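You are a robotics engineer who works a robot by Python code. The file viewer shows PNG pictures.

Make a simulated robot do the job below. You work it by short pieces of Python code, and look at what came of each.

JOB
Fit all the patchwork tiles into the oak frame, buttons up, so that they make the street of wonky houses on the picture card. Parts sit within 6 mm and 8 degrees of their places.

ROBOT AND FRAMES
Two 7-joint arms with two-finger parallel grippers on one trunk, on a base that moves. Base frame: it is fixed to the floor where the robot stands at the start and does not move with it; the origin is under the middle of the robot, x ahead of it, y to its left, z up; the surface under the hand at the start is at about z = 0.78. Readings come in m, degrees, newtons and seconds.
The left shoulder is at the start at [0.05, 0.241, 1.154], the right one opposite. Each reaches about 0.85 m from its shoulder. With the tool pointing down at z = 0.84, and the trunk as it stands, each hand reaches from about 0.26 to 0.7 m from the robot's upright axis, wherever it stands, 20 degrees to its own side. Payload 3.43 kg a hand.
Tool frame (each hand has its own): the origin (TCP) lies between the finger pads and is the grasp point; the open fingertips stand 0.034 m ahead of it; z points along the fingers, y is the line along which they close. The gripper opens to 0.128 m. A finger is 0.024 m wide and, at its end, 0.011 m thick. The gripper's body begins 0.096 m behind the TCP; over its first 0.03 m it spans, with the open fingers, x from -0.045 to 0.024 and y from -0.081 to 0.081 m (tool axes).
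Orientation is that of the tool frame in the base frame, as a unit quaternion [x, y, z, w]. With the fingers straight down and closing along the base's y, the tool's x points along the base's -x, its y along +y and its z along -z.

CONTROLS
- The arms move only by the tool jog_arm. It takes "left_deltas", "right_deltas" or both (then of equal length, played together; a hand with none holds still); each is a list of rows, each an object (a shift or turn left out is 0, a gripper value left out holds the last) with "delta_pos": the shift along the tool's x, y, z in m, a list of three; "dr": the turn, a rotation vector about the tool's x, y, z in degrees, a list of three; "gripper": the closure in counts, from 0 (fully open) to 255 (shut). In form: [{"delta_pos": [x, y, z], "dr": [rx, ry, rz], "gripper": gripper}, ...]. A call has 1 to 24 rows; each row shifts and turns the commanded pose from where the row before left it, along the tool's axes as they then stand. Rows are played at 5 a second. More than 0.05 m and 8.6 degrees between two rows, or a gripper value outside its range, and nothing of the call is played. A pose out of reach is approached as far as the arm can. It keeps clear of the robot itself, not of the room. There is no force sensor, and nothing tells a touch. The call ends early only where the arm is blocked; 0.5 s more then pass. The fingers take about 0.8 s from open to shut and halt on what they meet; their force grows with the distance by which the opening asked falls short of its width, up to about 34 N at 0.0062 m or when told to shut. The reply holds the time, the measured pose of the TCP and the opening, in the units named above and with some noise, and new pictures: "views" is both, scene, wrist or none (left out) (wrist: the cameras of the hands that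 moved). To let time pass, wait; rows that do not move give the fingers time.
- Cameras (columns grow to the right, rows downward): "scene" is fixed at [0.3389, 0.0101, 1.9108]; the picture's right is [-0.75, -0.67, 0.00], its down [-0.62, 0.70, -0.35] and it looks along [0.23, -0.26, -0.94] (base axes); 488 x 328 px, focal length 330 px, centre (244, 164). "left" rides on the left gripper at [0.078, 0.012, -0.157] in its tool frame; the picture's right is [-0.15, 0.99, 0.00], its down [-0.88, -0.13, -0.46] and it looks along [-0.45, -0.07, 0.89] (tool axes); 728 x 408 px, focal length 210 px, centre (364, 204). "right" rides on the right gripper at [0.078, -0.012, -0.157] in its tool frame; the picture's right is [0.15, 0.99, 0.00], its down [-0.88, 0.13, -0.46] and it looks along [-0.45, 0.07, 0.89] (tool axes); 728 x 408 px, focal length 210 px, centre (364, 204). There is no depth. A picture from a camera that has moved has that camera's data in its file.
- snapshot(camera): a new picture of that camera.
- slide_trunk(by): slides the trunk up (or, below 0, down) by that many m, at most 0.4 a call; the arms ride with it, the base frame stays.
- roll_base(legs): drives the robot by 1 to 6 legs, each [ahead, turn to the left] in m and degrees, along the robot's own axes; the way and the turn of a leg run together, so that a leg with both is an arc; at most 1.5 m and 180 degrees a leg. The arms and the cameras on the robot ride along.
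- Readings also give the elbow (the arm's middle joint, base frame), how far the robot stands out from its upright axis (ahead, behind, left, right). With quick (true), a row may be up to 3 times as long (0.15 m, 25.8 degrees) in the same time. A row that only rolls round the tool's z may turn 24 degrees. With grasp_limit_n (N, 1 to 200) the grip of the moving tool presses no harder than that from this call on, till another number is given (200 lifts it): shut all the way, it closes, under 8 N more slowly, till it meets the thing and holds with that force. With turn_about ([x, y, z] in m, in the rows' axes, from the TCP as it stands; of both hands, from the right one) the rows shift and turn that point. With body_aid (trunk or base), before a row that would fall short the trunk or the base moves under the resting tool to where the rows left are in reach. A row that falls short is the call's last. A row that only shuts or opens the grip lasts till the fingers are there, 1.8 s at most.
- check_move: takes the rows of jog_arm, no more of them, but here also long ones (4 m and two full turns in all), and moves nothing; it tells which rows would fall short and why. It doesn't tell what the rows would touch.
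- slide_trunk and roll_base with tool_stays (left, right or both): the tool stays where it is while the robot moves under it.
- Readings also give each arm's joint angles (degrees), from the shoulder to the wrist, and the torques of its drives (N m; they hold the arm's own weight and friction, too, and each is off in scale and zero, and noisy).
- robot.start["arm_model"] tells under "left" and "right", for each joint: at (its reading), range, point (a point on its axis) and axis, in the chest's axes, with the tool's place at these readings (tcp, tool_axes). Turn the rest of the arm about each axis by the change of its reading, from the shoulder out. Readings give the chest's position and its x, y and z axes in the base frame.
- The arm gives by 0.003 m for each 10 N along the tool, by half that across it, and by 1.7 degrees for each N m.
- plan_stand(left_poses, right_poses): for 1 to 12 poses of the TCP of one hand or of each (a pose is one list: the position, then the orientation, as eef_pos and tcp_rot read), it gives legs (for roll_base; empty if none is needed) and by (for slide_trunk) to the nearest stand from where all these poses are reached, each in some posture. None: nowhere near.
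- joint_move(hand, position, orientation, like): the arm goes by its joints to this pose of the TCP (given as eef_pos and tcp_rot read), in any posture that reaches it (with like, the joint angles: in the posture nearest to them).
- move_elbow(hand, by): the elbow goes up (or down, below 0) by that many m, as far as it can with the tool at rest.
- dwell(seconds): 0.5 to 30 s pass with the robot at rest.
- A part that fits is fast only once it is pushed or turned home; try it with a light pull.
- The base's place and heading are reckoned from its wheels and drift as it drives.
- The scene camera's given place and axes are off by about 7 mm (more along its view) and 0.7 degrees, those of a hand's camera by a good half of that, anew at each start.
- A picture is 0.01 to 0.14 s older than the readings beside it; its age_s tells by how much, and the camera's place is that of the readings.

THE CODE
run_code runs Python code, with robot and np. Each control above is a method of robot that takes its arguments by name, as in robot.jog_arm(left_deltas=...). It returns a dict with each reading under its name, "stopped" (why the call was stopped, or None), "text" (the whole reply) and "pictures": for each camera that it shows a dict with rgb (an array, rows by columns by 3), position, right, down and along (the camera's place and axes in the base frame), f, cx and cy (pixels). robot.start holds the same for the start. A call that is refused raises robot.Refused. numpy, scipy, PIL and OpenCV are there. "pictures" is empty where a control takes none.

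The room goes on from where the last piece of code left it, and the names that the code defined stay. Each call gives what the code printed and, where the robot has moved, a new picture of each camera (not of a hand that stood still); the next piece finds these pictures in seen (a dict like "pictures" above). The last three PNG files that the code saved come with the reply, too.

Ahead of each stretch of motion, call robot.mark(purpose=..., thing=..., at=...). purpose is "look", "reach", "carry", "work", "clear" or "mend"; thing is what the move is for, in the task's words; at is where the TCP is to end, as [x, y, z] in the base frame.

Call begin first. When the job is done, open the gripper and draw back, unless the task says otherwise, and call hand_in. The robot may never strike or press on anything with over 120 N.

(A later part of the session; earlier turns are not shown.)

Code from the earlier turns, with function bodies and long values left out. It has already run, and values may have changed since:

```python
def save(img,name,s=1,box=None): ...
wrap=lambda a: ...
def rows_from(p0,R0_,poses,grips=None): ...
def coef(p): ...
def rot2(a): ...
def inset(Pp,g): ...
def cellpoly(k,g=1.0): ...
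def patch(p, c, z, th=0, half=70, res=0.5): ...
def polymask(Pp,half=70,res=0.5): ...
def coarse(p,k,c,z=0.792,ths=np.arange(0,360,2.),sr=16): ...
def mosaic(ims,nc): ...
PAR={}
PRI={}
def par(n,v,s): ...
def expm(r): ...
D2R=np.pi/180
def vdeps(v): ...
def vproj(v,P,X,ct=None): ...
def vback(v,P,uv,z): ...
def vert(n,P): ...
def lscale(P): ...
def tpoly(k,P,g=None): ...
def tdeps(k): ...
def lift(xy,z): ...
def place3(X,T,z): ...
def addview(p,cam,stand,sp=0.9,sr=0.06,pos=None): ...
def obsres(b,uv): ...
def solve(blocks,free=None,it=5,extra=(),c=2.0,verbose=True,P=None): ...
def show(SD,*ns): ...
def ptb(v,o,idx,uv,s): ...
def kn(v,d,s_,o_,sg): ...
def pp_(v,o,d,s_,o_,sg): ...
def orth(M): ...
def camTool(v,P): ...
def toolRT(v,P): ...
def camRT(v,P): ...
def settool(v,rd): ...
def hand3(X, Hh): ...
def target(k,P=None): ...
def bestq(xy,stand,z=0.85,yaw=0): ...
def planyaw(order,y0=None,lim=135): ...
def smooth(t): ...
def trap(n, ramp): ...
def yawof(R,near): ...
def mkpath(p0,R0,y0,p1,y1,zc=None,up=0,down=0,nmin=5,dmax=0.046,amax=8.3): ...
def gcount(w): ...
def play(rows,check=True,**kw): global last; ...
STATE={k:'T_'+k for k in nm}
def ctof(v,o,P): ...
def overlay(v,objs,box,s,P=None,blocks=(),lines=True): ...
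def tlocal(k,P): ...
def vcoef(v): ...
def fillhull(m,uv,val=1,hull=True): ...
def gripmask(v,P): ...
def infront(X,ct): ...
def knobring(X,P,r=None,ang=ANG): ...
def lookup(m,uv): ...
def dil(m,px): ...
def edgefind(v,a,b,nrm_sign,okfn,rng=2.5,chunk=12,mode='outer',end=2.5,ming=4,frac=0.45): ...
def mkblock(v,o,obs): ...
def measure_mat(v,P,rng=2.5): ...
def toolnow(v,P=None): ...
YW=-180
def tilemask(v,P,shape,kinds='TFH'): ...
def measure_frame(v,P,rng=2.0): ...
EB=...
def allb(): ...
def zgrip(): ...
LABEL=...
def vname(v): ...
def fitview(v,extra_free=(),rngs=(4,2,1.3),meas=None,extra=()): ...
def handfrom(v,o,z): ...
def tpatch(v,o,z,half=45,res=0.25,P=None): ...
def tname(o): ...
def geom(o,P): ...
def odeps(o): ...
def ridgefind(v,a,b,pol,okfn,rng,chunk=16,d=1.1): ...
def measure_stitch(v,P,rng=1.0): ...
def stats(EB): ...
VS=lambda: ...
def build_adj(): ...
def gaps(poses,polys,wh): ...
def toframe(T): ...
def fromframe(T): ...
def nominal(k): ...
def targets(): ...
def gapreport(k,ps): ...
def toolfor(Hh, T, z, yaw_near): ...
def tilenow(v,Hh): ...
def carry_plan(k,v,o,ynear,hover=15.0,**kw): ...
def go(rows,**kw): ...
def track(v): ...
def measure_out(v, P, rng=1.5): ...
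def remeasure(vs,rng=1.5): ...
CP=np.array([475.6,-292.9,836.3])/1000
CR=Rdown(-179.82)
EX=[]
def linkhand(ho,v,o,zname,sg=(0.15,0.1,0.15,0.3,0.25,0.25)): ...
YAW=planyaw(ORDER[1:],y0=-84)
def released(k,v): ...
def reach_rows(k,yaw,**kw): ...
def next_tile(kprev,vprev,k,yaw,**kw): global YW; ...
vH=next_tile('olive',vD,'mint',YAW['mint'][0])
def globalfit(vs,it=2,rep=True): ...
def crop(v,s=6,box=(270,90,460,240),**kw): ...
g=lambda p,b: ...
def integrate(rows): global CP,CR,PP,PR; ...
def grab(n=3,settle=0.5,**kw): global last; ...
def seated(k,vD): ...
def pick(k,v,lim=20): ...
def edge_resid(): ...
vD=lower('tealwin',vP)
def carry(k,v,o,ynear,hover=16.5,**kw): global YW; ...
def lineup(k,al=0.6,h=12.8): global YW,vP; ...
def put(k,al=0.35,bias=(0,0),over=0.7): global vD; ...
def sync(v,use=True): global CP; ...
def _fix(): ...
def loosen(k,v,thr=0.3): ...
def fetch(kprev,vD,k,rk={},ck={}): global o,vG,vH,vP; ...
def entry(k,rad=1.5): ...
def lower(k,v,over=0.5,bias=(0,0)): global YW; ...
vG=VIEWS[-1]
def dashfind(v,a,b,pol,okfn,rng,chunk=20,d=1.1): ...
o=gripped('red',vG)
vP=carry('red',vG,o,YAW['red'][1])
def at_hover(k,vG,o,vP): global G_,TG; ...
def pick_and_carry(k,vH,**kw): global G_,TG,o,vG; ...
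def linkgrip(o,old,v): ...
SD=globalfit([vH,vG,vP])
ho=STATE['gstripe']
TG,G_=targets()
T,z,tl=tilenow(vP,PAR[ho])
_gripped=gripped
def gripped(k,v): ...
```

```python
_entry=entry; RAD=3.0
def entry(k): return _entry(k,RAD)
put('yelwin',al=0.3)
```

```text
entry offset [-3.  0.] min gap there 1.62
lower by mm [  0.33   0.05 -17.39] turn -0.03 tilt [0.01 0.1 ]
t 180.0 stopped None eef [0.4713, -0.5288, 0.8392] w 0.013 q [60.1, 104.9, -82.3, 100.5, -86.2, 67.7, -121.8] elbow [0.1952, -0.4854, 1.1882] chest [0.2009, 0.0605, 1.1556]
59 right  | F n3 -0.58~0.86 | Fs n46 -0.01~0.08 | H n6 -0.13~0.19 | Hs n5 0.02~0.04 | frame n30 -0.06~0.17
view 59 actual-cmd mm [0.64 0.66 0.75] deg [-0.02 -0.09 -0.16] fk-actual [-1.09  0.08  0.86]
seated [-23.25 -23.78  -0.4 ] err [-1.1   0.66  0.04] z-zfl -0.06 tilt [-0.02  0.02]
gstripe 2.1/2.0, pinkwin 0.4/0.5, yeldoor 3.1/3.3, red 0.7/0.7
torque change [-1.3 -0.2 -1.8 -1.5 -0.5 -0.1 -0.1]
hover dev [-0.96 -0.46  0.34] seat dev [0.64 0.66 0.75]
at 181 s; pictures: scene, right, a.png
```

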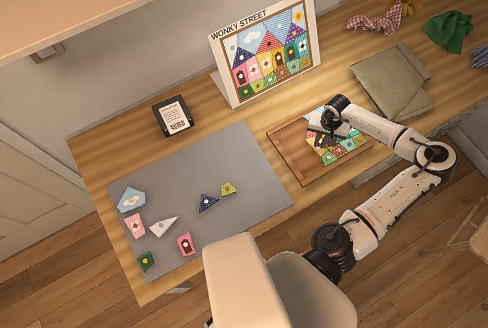

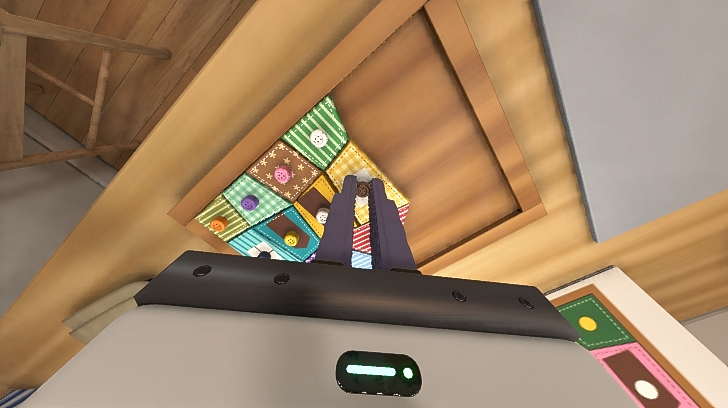

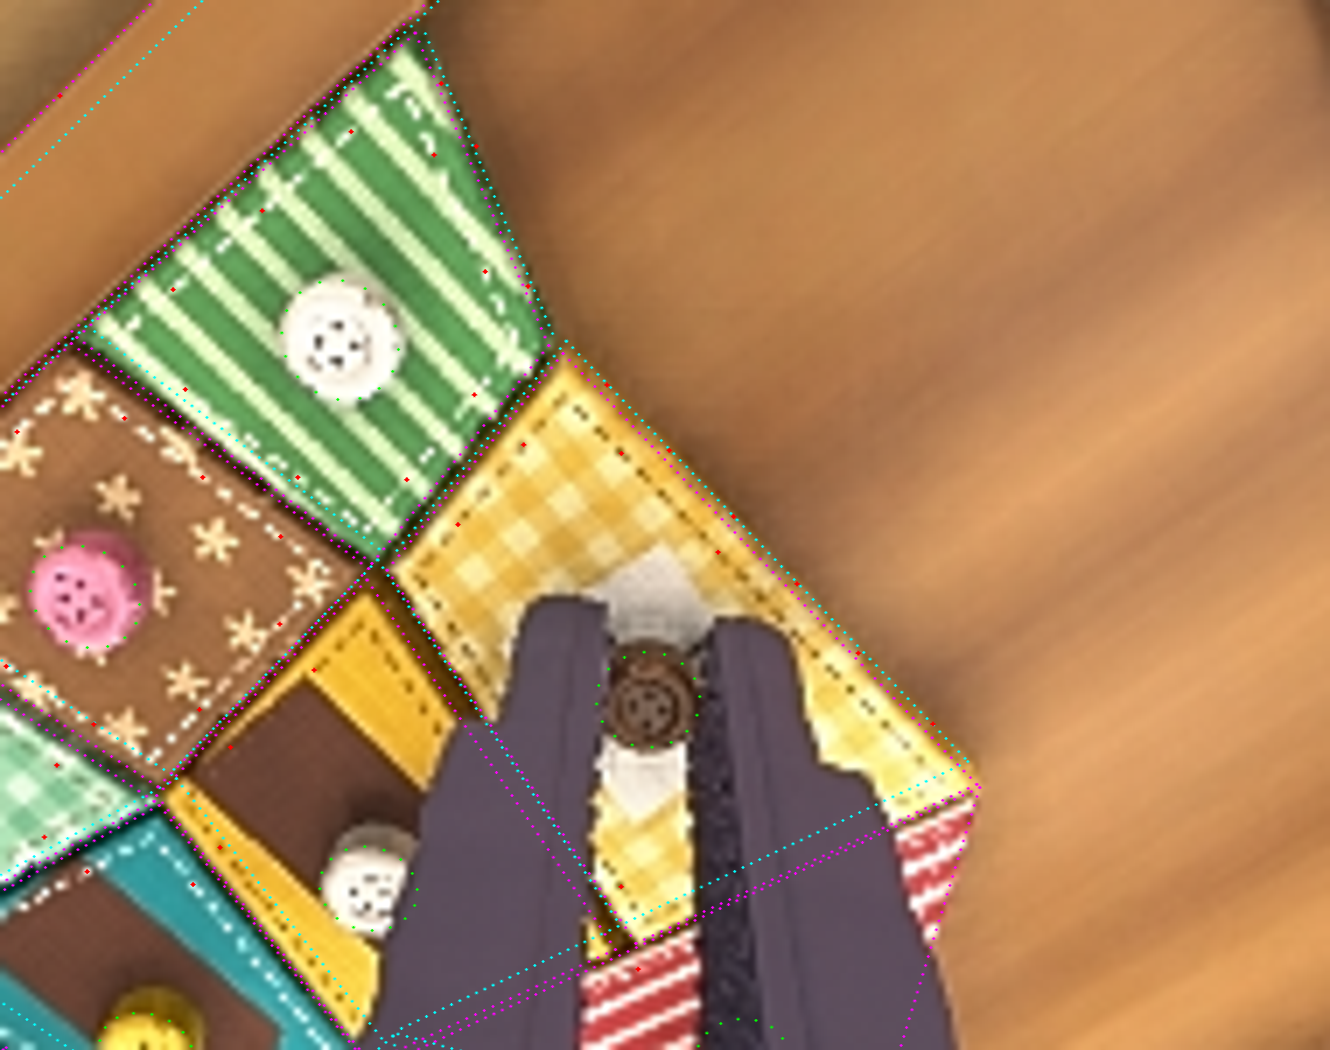

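```python
def nudge(k,d,dz=0.5,turn=0.0):
    global vD,YW
    w=np.r_[rot2(PAR['fT'][2])@np.array(d,float),dz]/1000
    ps_=[(CP+w*[a,a,b],expm(np.array([0,0,turn*a*D2R]))@CR) for a,b in((0.5,1),(1,1))]
    robot.mark(purpose='work',thing=LABEL[k]+', slid home',at=ps_[-1][0].tolist())
    go(rows_from(CP,CR,ps_)); YW+=turn; vD=grab(goal=ps_[-1][0]); return seated(k,vD)
nudge('yelwin',(1.5,-0.65))
```

```text
t 181.1 stopped None eef [0.4702, -0.531, 0.8409] w 0.013 q [60.1, 105.1, -82.4, 100.5, -86.2, 67.6, -122.1] elbow [0.1937, -0.4855, 1.1865] chest [0.2011, 0.0601, 1.1555]
60 right  | F n5 0.04~0.66 | Fs n47 -0.02~0.10 | H n6 -0.08~0.12 | Hs n5 0.03~0.04 | frame n30 -0.01~0.10
view 60 actual-cmd mm [0.28 0.54 0.3 ] deg [-0.08 -0.08 -0.18] fk-actual [-1.38 -0.07  0.97]
seated [-21.47 -24.74  -0.42] err [ 0.67 -0.3   0.02] z-zfl -0.00 tilt [-0.01  0.08]
gstripe 0.8/0.7, pinkwin 2.0/2.2, yeldoor 1.3/1.4, red 1.4/1.3
torque change [0.1 1.1 0.1 0.6 0.3 0.3 0. ]
at 182 s; pictures: scene, a.png
```

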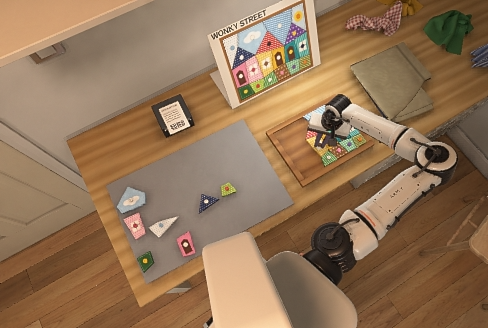

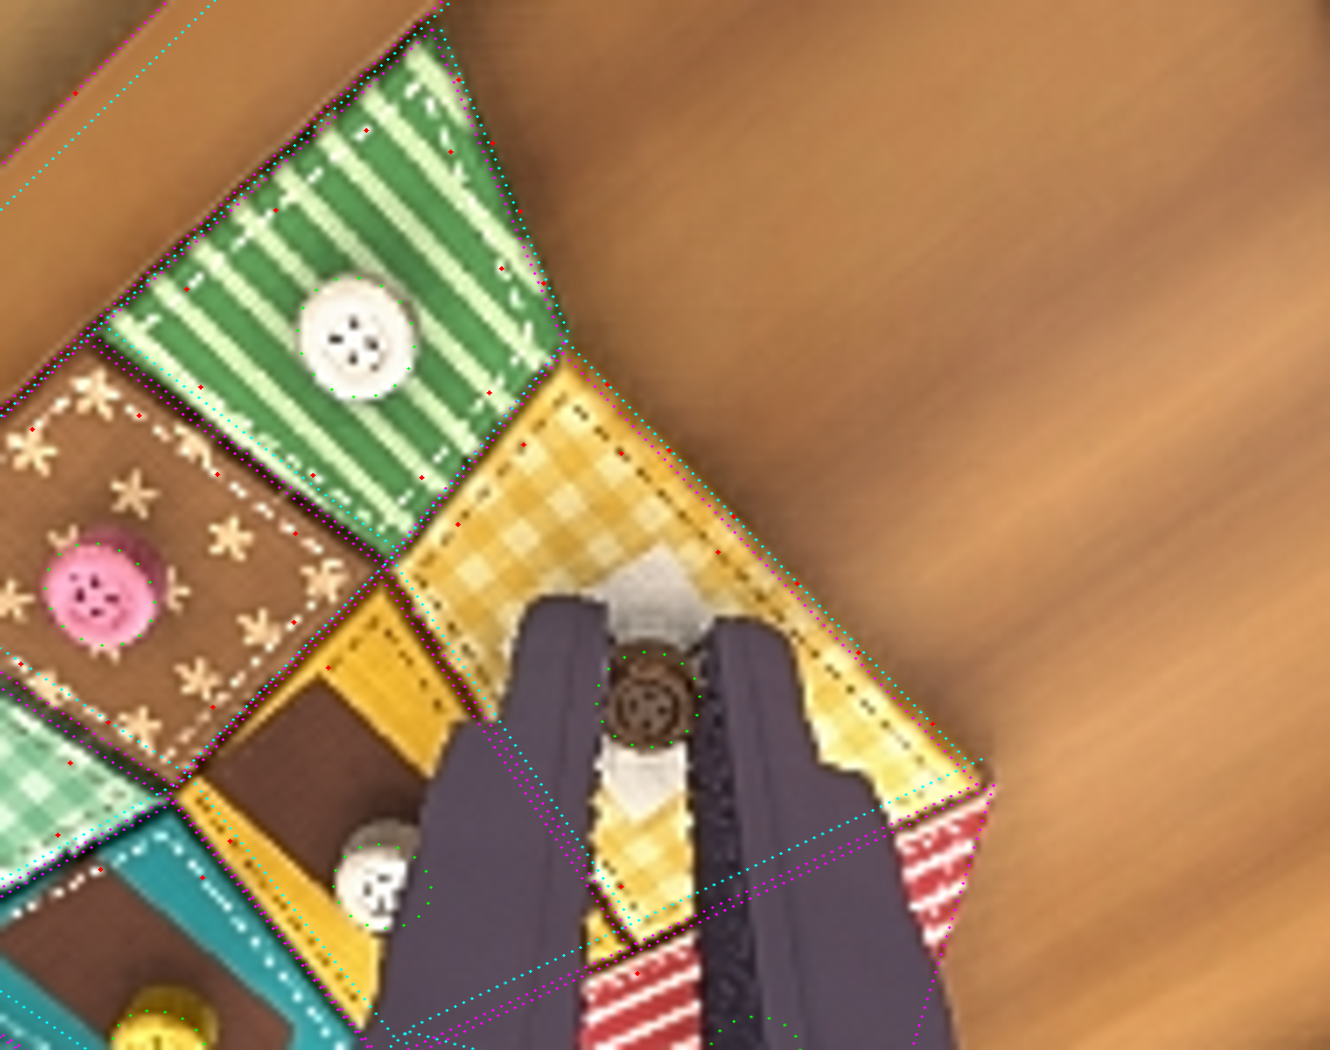

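```python
RAD=1.5
YAW['lime']=(-55,-55+float(wrap(target('lime')[2]-PAR['T_lime'][2]))); print(YAW['lime'])
fetch('yelwin',vD,'lime',ck=dict(amax=11.5))
```

```text
(-55, -229.67989569992852)
rows 13 every row is in reach
t 182.4 stopped None eef [0.4698, -0.5307, 0.839] w 0.0278 q [60.0, 105.2, -82.6, 100.5, -86.2, 67.4, -122.2] elbow [0.1979, -0.4853, 1.1905] chest [0.2022, 0.0608, 1.1553]
t 185.4 stopped None eef [0.6074, -0.1833, 0.8519] w 0.0278 q [67.6, 54.9, -75.3, 114.4, -103.1, 91.6, -67.5] elbow [0.4284, -0.4253, 1.0852] chest [0.2022, 0.0597, 1.1527]
61 right  | T n77 0.02~0.30 | Ts n46 0.04~0.13 | F n10 0.64~0.95 | Fs n5 -0.23~0.62 | frame n11 0.07~0.10
view 61 actual-cmd mm [-0.96 -0.7  -1.42] deg [ 0.05 -0.1  -0.38] fk-actual [-0.14 -0.17  0.43]
rms 0.691 n 7539 N 709 last step 0.0043
pick correction mm [  0.56   0.37 -17.2 ]
t 188.9 stopped None eef [0.6106, -0.1833, 0.8355] w 0.013 q [66.1, 54.2, -76.3, 113.0, -105.0, 89.9, -68.4] elbow [0.4299, -0.4221, 1.0784] chest [0.2021, 0.0597, 1.1527]
62 right  | T n64 0.02~0.26 | Ts n37 0.04~0.15 | F n11 0.43~0.64 | Fs n8 -0.33~0.61 | frame n10 -0.10~0.21
tool err vs goal [ 1.04  0.46 -0.24] tile moved [ 0.77  0.49 -0.07] beyond centring [-0.17 -0.17 -0.07] sd [0.13 0.19 0.47]
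view 62 actual-cmd mm [ 0.62  0.14 -0.84] deg [-0.01  0.17  0.1 ] fk-actual [ 0.61 -0.16  1.  ]
in hand [  0.15   0.02  47.45 122.27   0.15  -0.09] goal [ 0.4278 -0.4676  0.855 ] yaw -229.87 rows 21
t 193.5 stopped None eef [0.4278, -0.4666, 0.8558] w 0.013 q [58.4, 114.9, -81.7, 119.5, -88.6, 65.7, 54.6] elbow [0.1536, -0.4704, 1.2175] chest [0.2022, 0.0596, 1.1531]
63 right  | T n22 0.43~0.65 | Ts n4 -0.28~0.50 | F n16 -0.56~0.87 | Fs n104 0.00~0.16 | H n5 0.29~0.42 | Hs n2 0.07~0.19 | frame n27 -0.01~0.25
rms 0.694 n 7868 N 730 last step 0.0057
zmat 787.17 zfl 791.03 LS [279.15 209.51] gap [0.66] fsz [280.83 210.55  19.44] fT [ 487.75 -559.51 -107.29] m [-0.28  0.54  2.8   0.18  0.31  0.31]
view 63 actual-cmd mm [-0.25  0.27  0.45] deg [ 0.07 -0.06 -0.01] fk-actual [ 0.25 -0.33  0.9 ]
slip [ 0.05 -0.   -0.02 -0.02  0.   -0.02] sd turn 0.33
now [-69.98 -84.71  -0.38] 808.0 target [-69.74 -84.42  -0.31]
planned dgreen 1.4/1.6, wall0 1.6/1.5, gstripe 1.4/1.6, pinkwin 1.3/1.4
placed vs even layout {'purple': [-1.0, 0.0, -0.2], 'bstripe': [-0.7, 0.2, 0.1], 'mint': [0.6, 0.5, -1.0], 'red': [-0.5, 0.3, -0.6], 'tealdoor': [1.3, 0.5, -0.4], 'brown': [0.1, -0.3, -0.3], 'yeldoor': [1.8, -0.5, -0.5], 'gstripe': [0.3, 0.0, -0.6], 'sun': [-0.5, -1.0, -0.0], 'yelwin': [2.0, -0.2, -0.6], 'tealwin': [0.6, 0.2, -0.4], 'olive': [0.2, 0.1, 0.8]}
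at 194 s; pictures: scene, right, b.png
```

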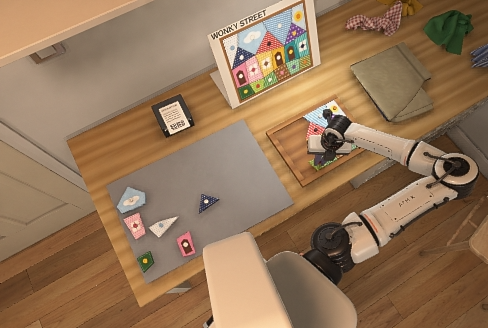

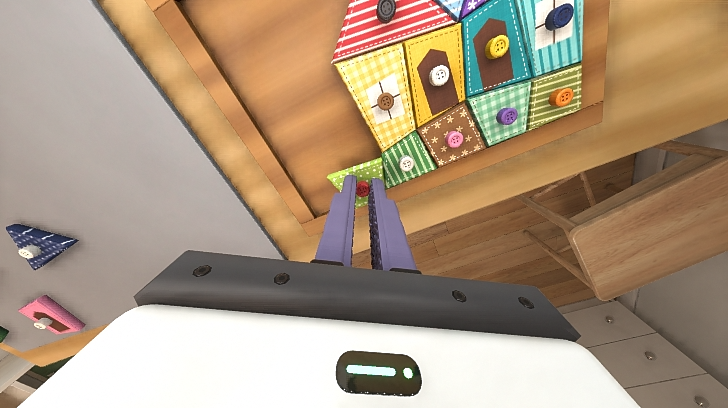

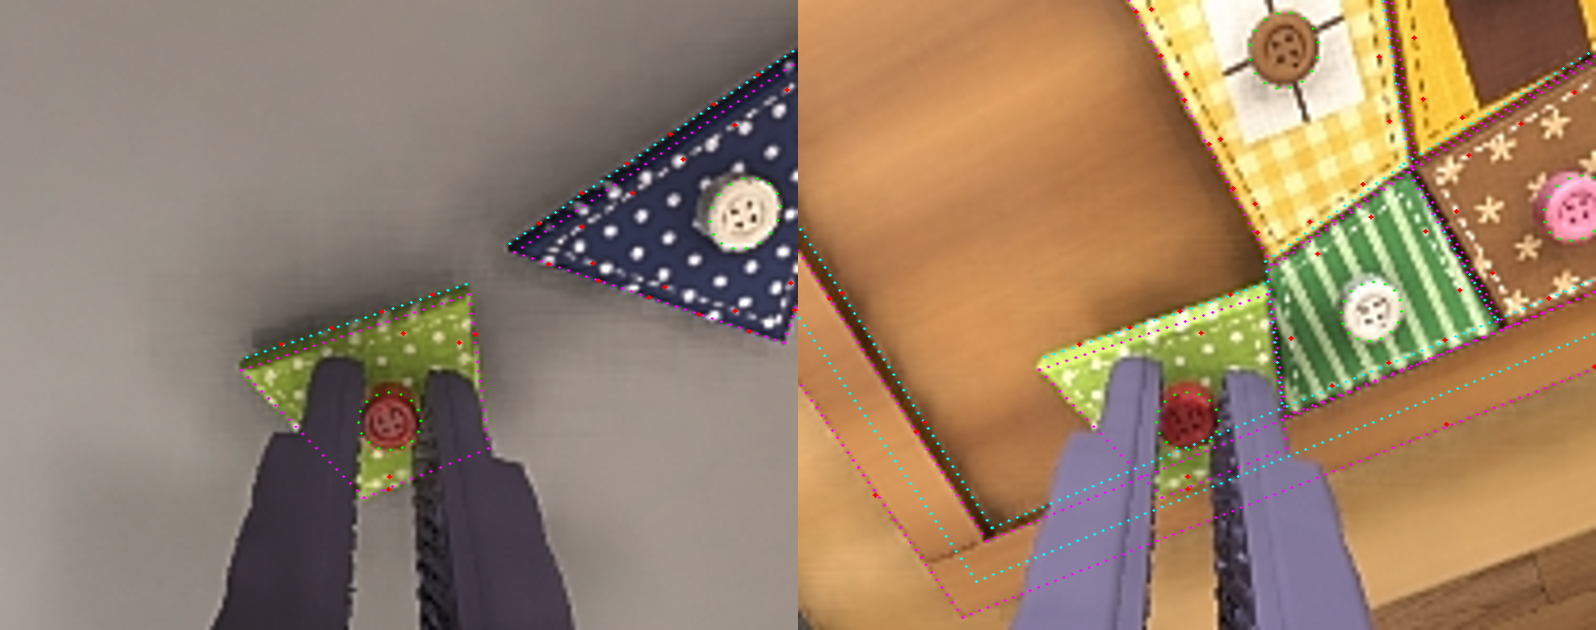

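```python
TG['lime']=TG['lime']+[0.3,-0.4,0]; put('lime',al=0.3)
```

```text
entry offset [-0.75  1.25] min gap there 2.11
lower by mm [ -0.41  -0.31 -17.46] turn 0.06 tilt [ 0.12 -0.06]
t 195.6 stopped None eef [0.4265, -0.467, 0.839] w 0.013 q [57.3, 113.8, -84.0, 118.7, -90.1, 62.6, 55.0] elbow [0.1602, -0.4727, 1.211] chest [0.2022, 0.0597, 1.1531]
64 right  | T n18 0.35~0.72 | Ts n3 -0.37~0.55 | F n21 -0.16~0.32 | Fs n103 0.00~0.10 | H n4 0.17~0.25 | Hs n2 0.08~0.25 | frame n27 -0.05~0.26
view 64 actual-cmd mm [-0.67  0.22  0.91] deg [ 0.09 -0.02 -0.08] fk-actual [0.7  0.12 0.66]
seated [-69.41 -85.48  -0.38] err [ 0.03 -0.66 -0.07] z-zfl 0.11 tilt [ 0.16 -0.08]
dgreen 1.4/1.6, wall0 0.6/0.4, gstripe 0.9/1.0, pinkwin 2.4/2.4
torque change [ 0.1 -0.1 -0.2  0.1 -0.1  0.1  0. ]
hover dev [-0.21  0.23  0.36] seat dev [-0.67  0.22  0.91]
at 196 s; pictures: scene, right, a.png
```

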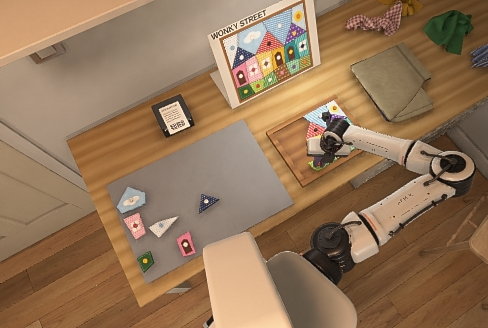

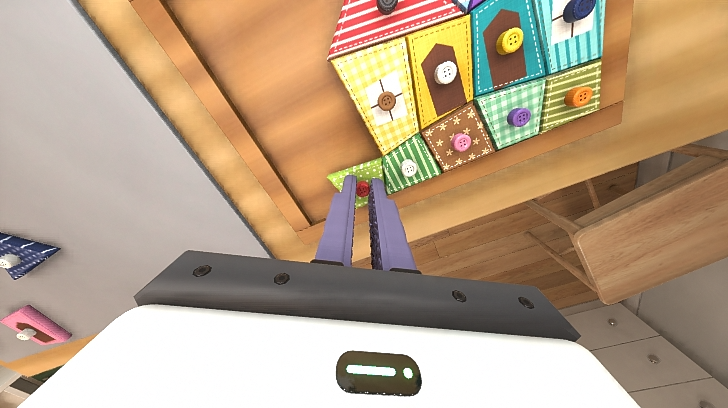

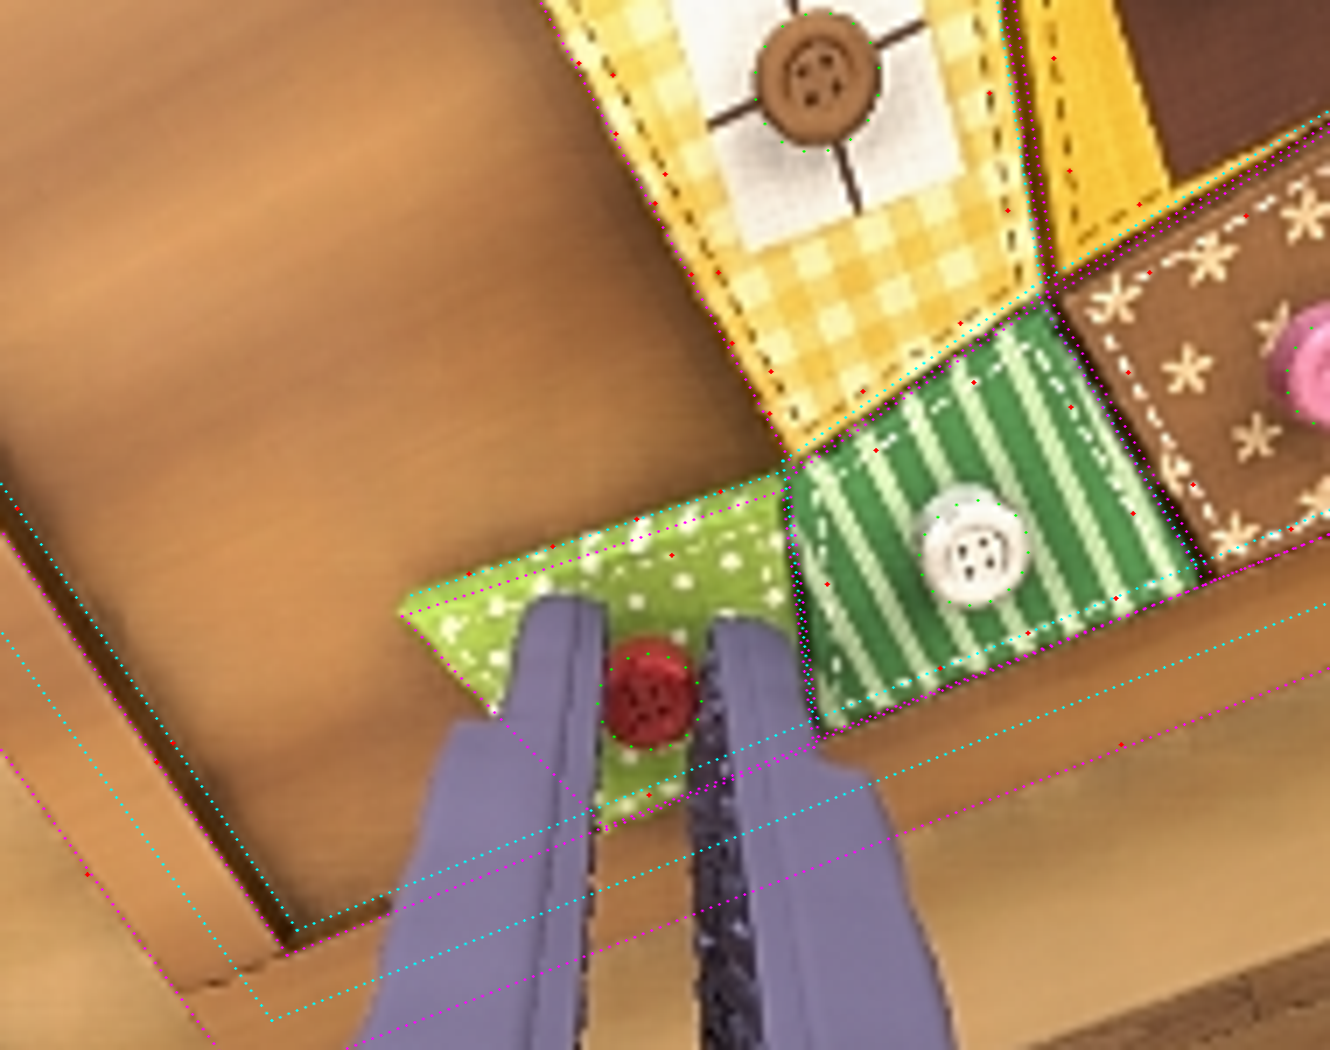

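```python
def setyaw(k,y,sign=None):
    d=float(wrap(target(k)[2]-PAR[STATE[k]][2]))
    if sign is not None and np.sign(d)!=sign: d+=360*sign
    YAW[k]=(y,y+d); print(k,YAW[k])
setyaw('dgreen',-205)
fetch('lime',vD,'dgreen')
```

```text
dgreen (-205, -115.20872035555385)
rows 21 every row is in reach
t 196.6 stopped None eef [0.4267, -0.4668, 0.8391] w 0.0279 q [57.3, 113.7, -83.9, 118.8, -90.2, 62.7, 55.2] elbow [0.1602, -0.4727, 1.211] chest [0.2022, 0.0596, 1.1531]
t 201.3 stopped None eef [0.6451, 0.1733, 0.8533] w 0.0279 q [74.8, -10.5, -81.9, 65.1, -108.2, 93.6, 98.7] elbow [0.541, -0.1087, 1.0796] chest [0.2021, 0.0602, 1.1539]
65 right  | T n82 0.06~0.19 | Ts n55 0.02~0.12
view 65 actual-cmd mm [ 3.25 -1.34 -0.43] deg [-0.22  0.02 -0.17] fk-actual [0.07 0.86 0.52]
rms 0.693 n 8202 N 745 last step 0.0022
pick correction mm [ -1.94   0.79 -17.72]
t 204.3 stopped None eef [0.6413, 0.174, 0.8362] w 0.0129 q [73.1, -10.4, -83.2, 65.2, -109.1, 92.1, 99.1] elbow [0.539, -0.1088, 1.067] chest [0.202, 0.0601, 1.1539]
66 right  | T n88 0.10~0.22 | Ts n51 0.01~0.13
tool err vs goal [-1.05 -0.25  0.5 ] tile moved [-0.07  0.19  0.14] beyond centring [0.33 1.03 0.14] sd [0.1  0.17 0.42]
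view 66 actual-cmd mm [ 0.23 -0.81  0.37] deg [-0.24  0.09 -0.2 ] fk-actual [-0.08  0.09 -0.29]
in hand [ 0.74 -0.69 48.19  8.49 -0.25 -0.02] goal [ 0.4436 -0.4247  0.8557] yaw -115.88 rows 22
t 209.0 stopped None eef [0.4443, -0.4237, 0.8573] w 0.0129 q [64.4, 110.7, -84.0, 125.3, -93.3, 70.2, -48.6] elbow [0.1646, -0.4792, 1.1949] chest [0.202, 0.0601, 1.1537]
67 right  | F n7 0.20~0.38 | Fs n7 -0.05~0.09 | H n5 0.08~0.11 | Hs n4 -0.09~0.14 | frame n24 0.04~0.17
rms 0.692 n 8408 N 766 last step 0.0029
zmat 787.20 zfl 791.05 LS [279.08 209.48] gap [0.64] fsz [280.86 210.55  19.44] fT [ 487.79 -559.52 -107.3 ] m [-0.28  0.58  2.79  0.18  0.31  0.31]
view 67 actual-cmd mm [0.25 0.72 0.51] deg [ 0.01 -0.11 -0.27] fk-actual [-0.04  0.19  0.32]
slip [-0.   -0.02 -0.01 -0.    0.03  0.05] sd turn 0.31
now [-117.13  -82.5    -0.58] 808.1 target [-116.37  -82.38   -0.1 ]
planned wall0 1.3/1.2, lime 1.4/1.6, pinkdoor 1.3/1.4, wall3 1.5/1.4
placed vs even layout {'purple': [-1.0, 0.0, -0.2], 'bstripe': [-0.8, 0.2, 0.2], 'mint': [0.6, 0.5, -1.0], 'red': [-0.5, 0.3, -0.6], 'tealdoor': [1.3, 0.6, -0.4], 'lime': [0.4, -0.8, -0.5], 'brown': [0.1, -0.3, -0.3], 'yeldoor': [1.8, -0.5, -0.5], 'gstripe': [0.3, 0.0, -0.6], 'sun': [-0.5, -1.0, -0.0], 'yelwin': [2.0, -0.2, -0.6], 'tealwin': [0.6, 0.3, -0.4], 'olive': [0.2, -0.0, 0.7]}
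at 210 s; pictures: scene, right, b.png
```

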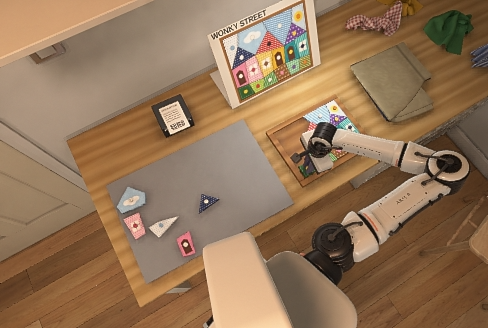

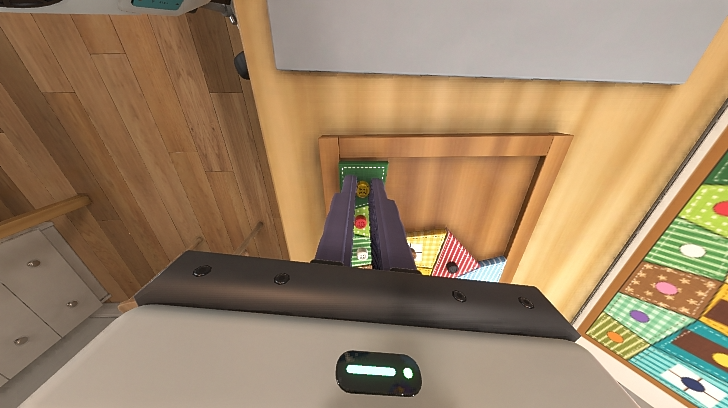

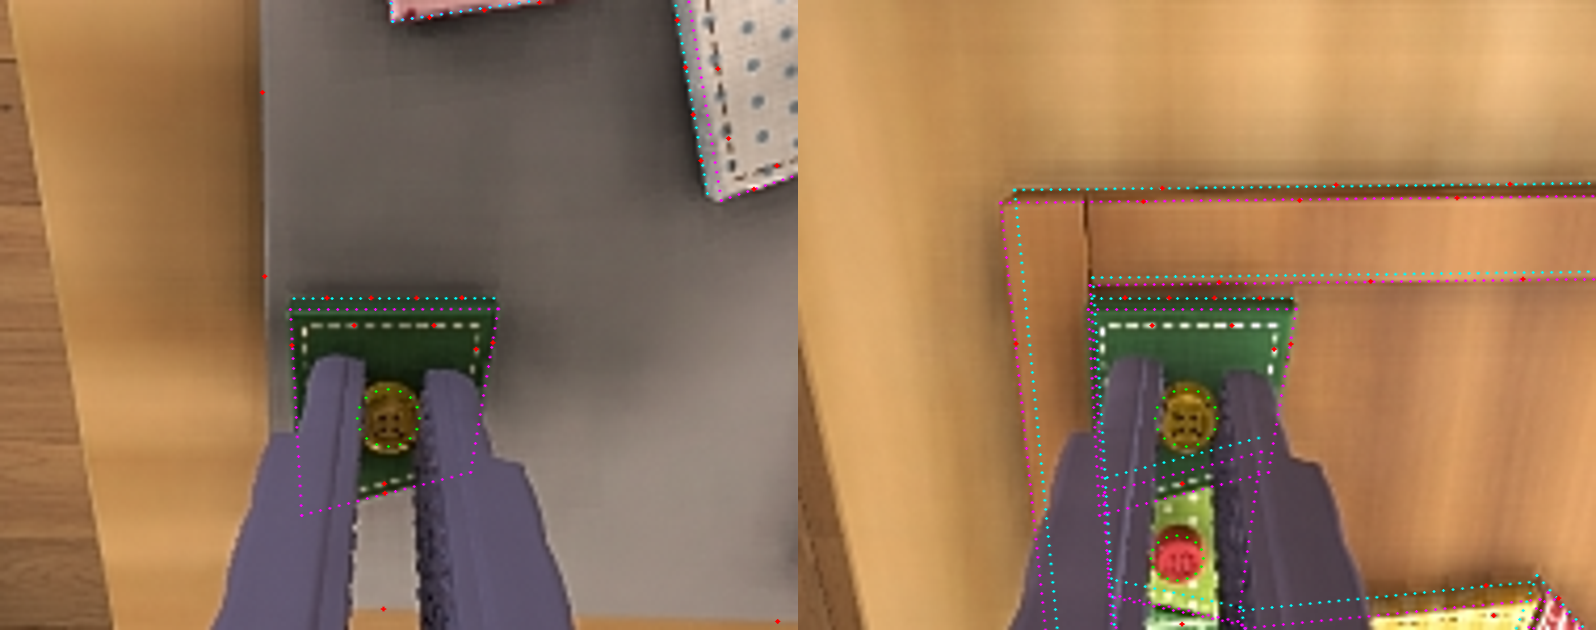

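```python
put('dgreen',al=0.3)
```

```text
entry offset [0.   0.75] min gap there 1.18
lower by mm [  0.03  -0.36 -17.43] turn 0.48 tilt [ 0.09 -0.13]
t 210.9 stopped None eef [0.4432, -0.4229, 0.8403] w 0.0129 q [63.0, 109.6, -86.1, 124.6, -95.3, 67.1, -48.4] elbow [0.1725, -0.48, 1.1946] chest [0.202, 0.0602, 1.1537]
68 right  | F n7 0.18~0.45 | Fs n6 -0.02~0.21 | H n1 0.01~0.01 | Hs n4 -0.09~0.13 | frame n24 0.04~0.20
view 68 actual-cmd mm [-0.21  0.45  1.16] deg [ 0.02 -0.07 -0.28] fk-actual [0.16 0.48 0.15]
seated [-116.56  -82.75   -0.11] err [-0.19 -0.37 -0.01] z-zfl 0.34 tilt [ 0.12 -0.14]
wall0 0.9/0.8, lime 1.7/1.9, pinkdoor 1.7/1.8, wall3 1.3/1.2
torque change [ 0.1  0.4 -0.5 -0.5  0.1  0.1 -0.1]
hover dev [0.21 0.59 0.41] seat dev [-0.21  0.45  1.16]
at 211 s; pictures: scene, right, a.png
```

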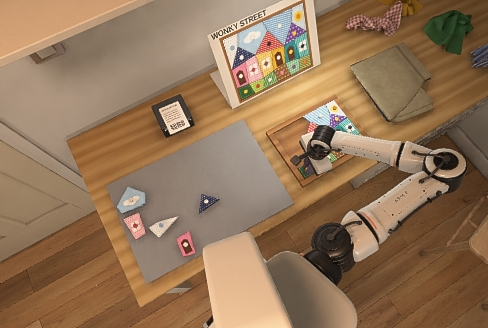

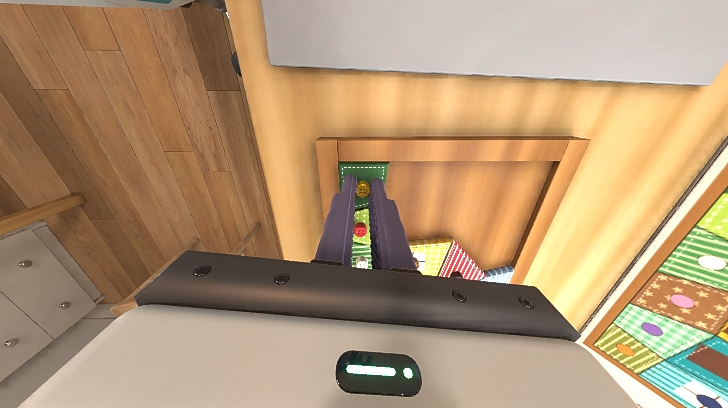

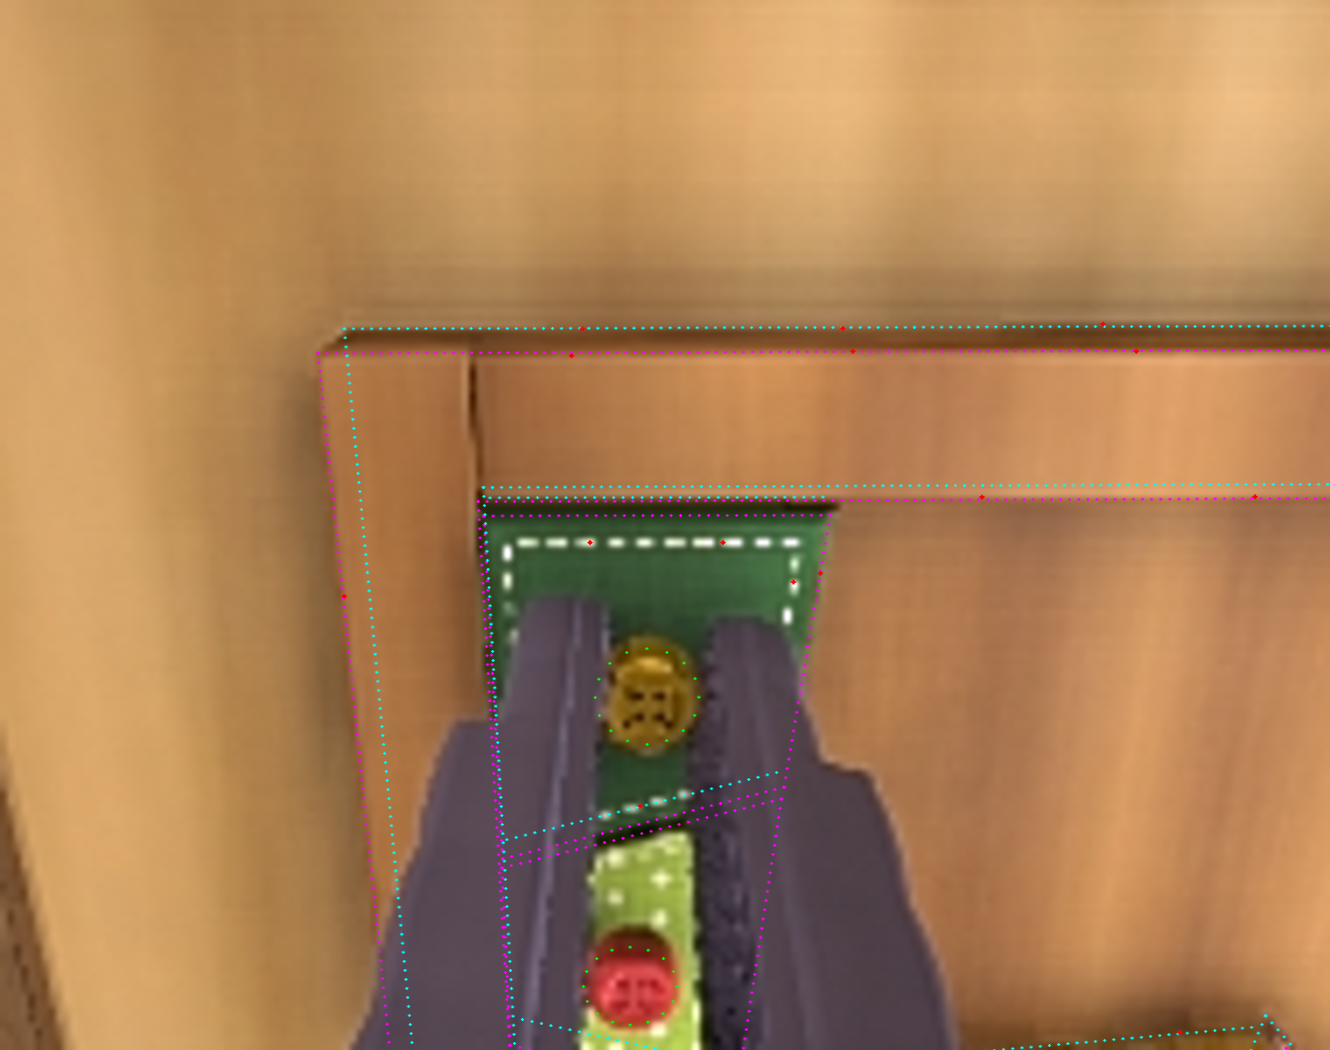

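```python
setyaw('pinkdoor',-108)
fetch('dgreen',vD,'pinkdoor')
```

```text
pinkdoor (-108, -102.65069785390645)
rows 16 every row is in reach
t 212.2 stopped None eef [0.4421, -0.4243, 0.8394] w 0.0281 q [62.9, 109.6, -86.2, 124.5, -95.2, 67.0, -48.5] elbow [0.1738, -0.4791, 1.1941] chest [0.202, 0.0602, 1.1537]
t 215.7 stopped None eef [0.58, 0.0501, 0.8532] w 0.0281 q [72.7, 15.3, -83.4, 103.8, -105.9, 96.0, 14.6] elbow [0.5422, -0.2456, 1.0659] chest [0.201, 0.061, 1.1529]
69 right  | T n82 0.05~0.33 | Ts n55 -0.01~0.09
view 69 actual-cmd mm [-0.78 -0.53  0.04] deg [-0.08 -0.21 -0.32] fk-actual [-1.12  1.79  0.8 ]
rms 0.691 n 8609 N 781 last step 0.0012
pick correction mm [  0.44   0.3  -18.04]
t 218.6 stopped None eef [0.5812, 0.0499, 0.8369] w 0.0129 q [71.2, 15.5, -84.9, 102.8, -107.8, 94.0, 13.3] elbow [0.5394, -0.2465, 1.057] chest [0.201, 0.0611, 1.1528]
70 right  | T n88 0.05~0.35 | Ts n59 0.01~0.14
tool err vs goal [ 1.24 -1.11 -0.1 ] tile moved [ 1.29 -0.62  0.22] beyond centring [-0.3  -0.11  0.22] sd [0.14 0.12 0.26]
view 70 actual-cmd mm [ 0.93 -1.33 -0.1 ] deg [-0.1  -0.14  0.06] fk-actual [-1.32  1.7  -0.11]
in hand [ 0.54 -0.18 47.59 -4.53 -0.16  0.06] goal [ 0.4984 -0.4415  0.8551] yaw -103.06 rows 18
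t 222.5 stopped None eef [0.4966, -0.441, 0.8564] w 0.0129 q [63.1, 101.2, -78.4, 114.6, -91.8, 74.6, -63.0] elbow [0.2148, -0.4915, 1.1718] chest [0.202, 0.059, 1.1523]
71 right  | F n1 0.25~0.37 | Fs n15 -0.11~0.23 | H n7 0.19~0.29 | Hs n7 0.00~0.04 | frame n23 0.08~0.26
rms 0.692 n 8829 N 802 last step 0.0057
zmat 787.19 zfl 791.05 LS [279.27 209.61] gap [0.66] fsz [280.9  210.58  19.44] fT [ 487.79 -559.53 -107.3 ] m [-0.29  0.58  2.82  0.18  0.31  0.32]
view 71 actual-cmd mm [-0.99 -0.1   1.19] deg [-0.26  0.14 -0.18] fk-actual [-0.4  -0.18  1.04]
slip [ 0.11  0.01  0.01 -0.08  0.03  0.07] sd turn 0.21
now [-115.87  -25.99   -0.61] 808.8 target [-116.44  -25.35   -0.27]
planned dgreen 1.6/1.6, pinkwin 1.9/2.0, navy 1.7/1.5, wall3 2.5/2.2
placed vs even layout {'purple': [-1.0, 0.0, -0.2], 'bstripe': [-0.9, 0.2, 0.3], 'mint': [0.6, 0.5, -1.0], 'red': [-0.4, 0.2, -0.7], 'tealdoor': [1.3, 0.6, -0.4], 'dgreen': [-0.1, -0.9, -0.3], 'lime': [0.3, -0.8, -0.2], 'brown': [0.1, -0.3, -0.3], 'yeldoor': [1.8, -0.5, -0.5], 'gstripe': [0.3, 0.0, -0.6], 'sun': [-0.5, -1.0, -0.0], 'yelwin': [2.0, -0.2, -0.6], 'tealwin': [0.6, 0.2, -0.4], 'olive': [0.2, -0.0, 0.7]}
at 223 s; pictures: scene, right, b.png
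```

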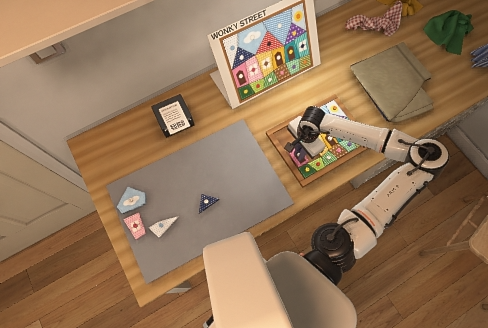

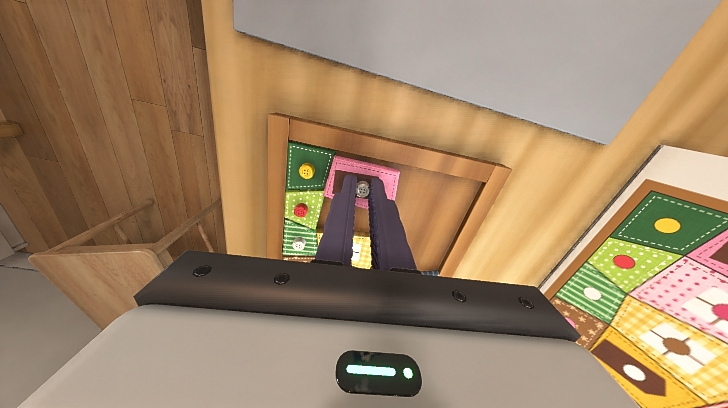

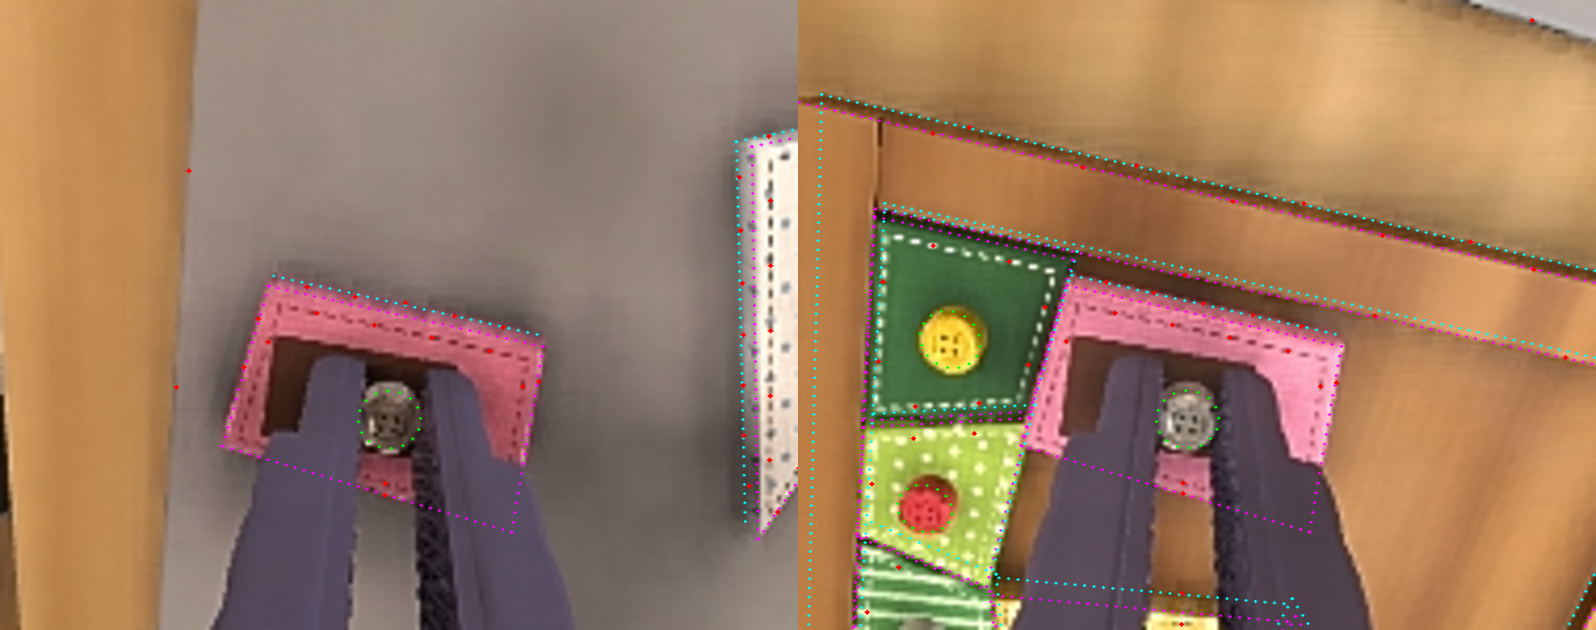

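```python
TG['pinkdoor']=TG['pinkdoor']+[-1.0,-0.3,0]; put('pinkdoor',al=0.3)
```

```text
entry offset [1. 1.] min gap there 2.20
lower by mm [  0.22   1.3  -17.72] turn 0.35 tilt [0.25 0.12]
t 224.4 stopped None eef [0.4992, -0.44, 0.8383] w 0.0129 q [61.5, 100.0, -79.9, 114.0, -93.4, 71.6, -62.6] elbow [0.2204, -0.4892, 1.1736] chest [0.2018, 0.0591, 1.1524]
72 right  | F n1 0.34~0.50 | Fs n14 0.02~0.12 | H n2 0.08~0.38 | Hs n7 0.00~0.07 | frame n22 -0.04~0.20
view 72 actual-cmd mm [0.6  0.17 1.31] deg [-0.31 -0.06 -0.08] fk-actual [-0.48 -0.67  1.14]
seated [-117.9   -24.76   -0.17] err [-0.46  0.89  0.1 ] z-zfl 0.31 tilt [0.05 0.16]
dgreen 2.1/2.0, pinkwin 3.4/3.6, navy 0.8/0.7, wall3 1.0/0.8
torque change [-0.8 -0.5 -1.1  0.5  0.2 -0.  -0. ]
hover dev [-0.82 -0.14  0.98] seat dev [0.6  0.17 1.31]
at 225 s; pictures: scene, right, a.png
```

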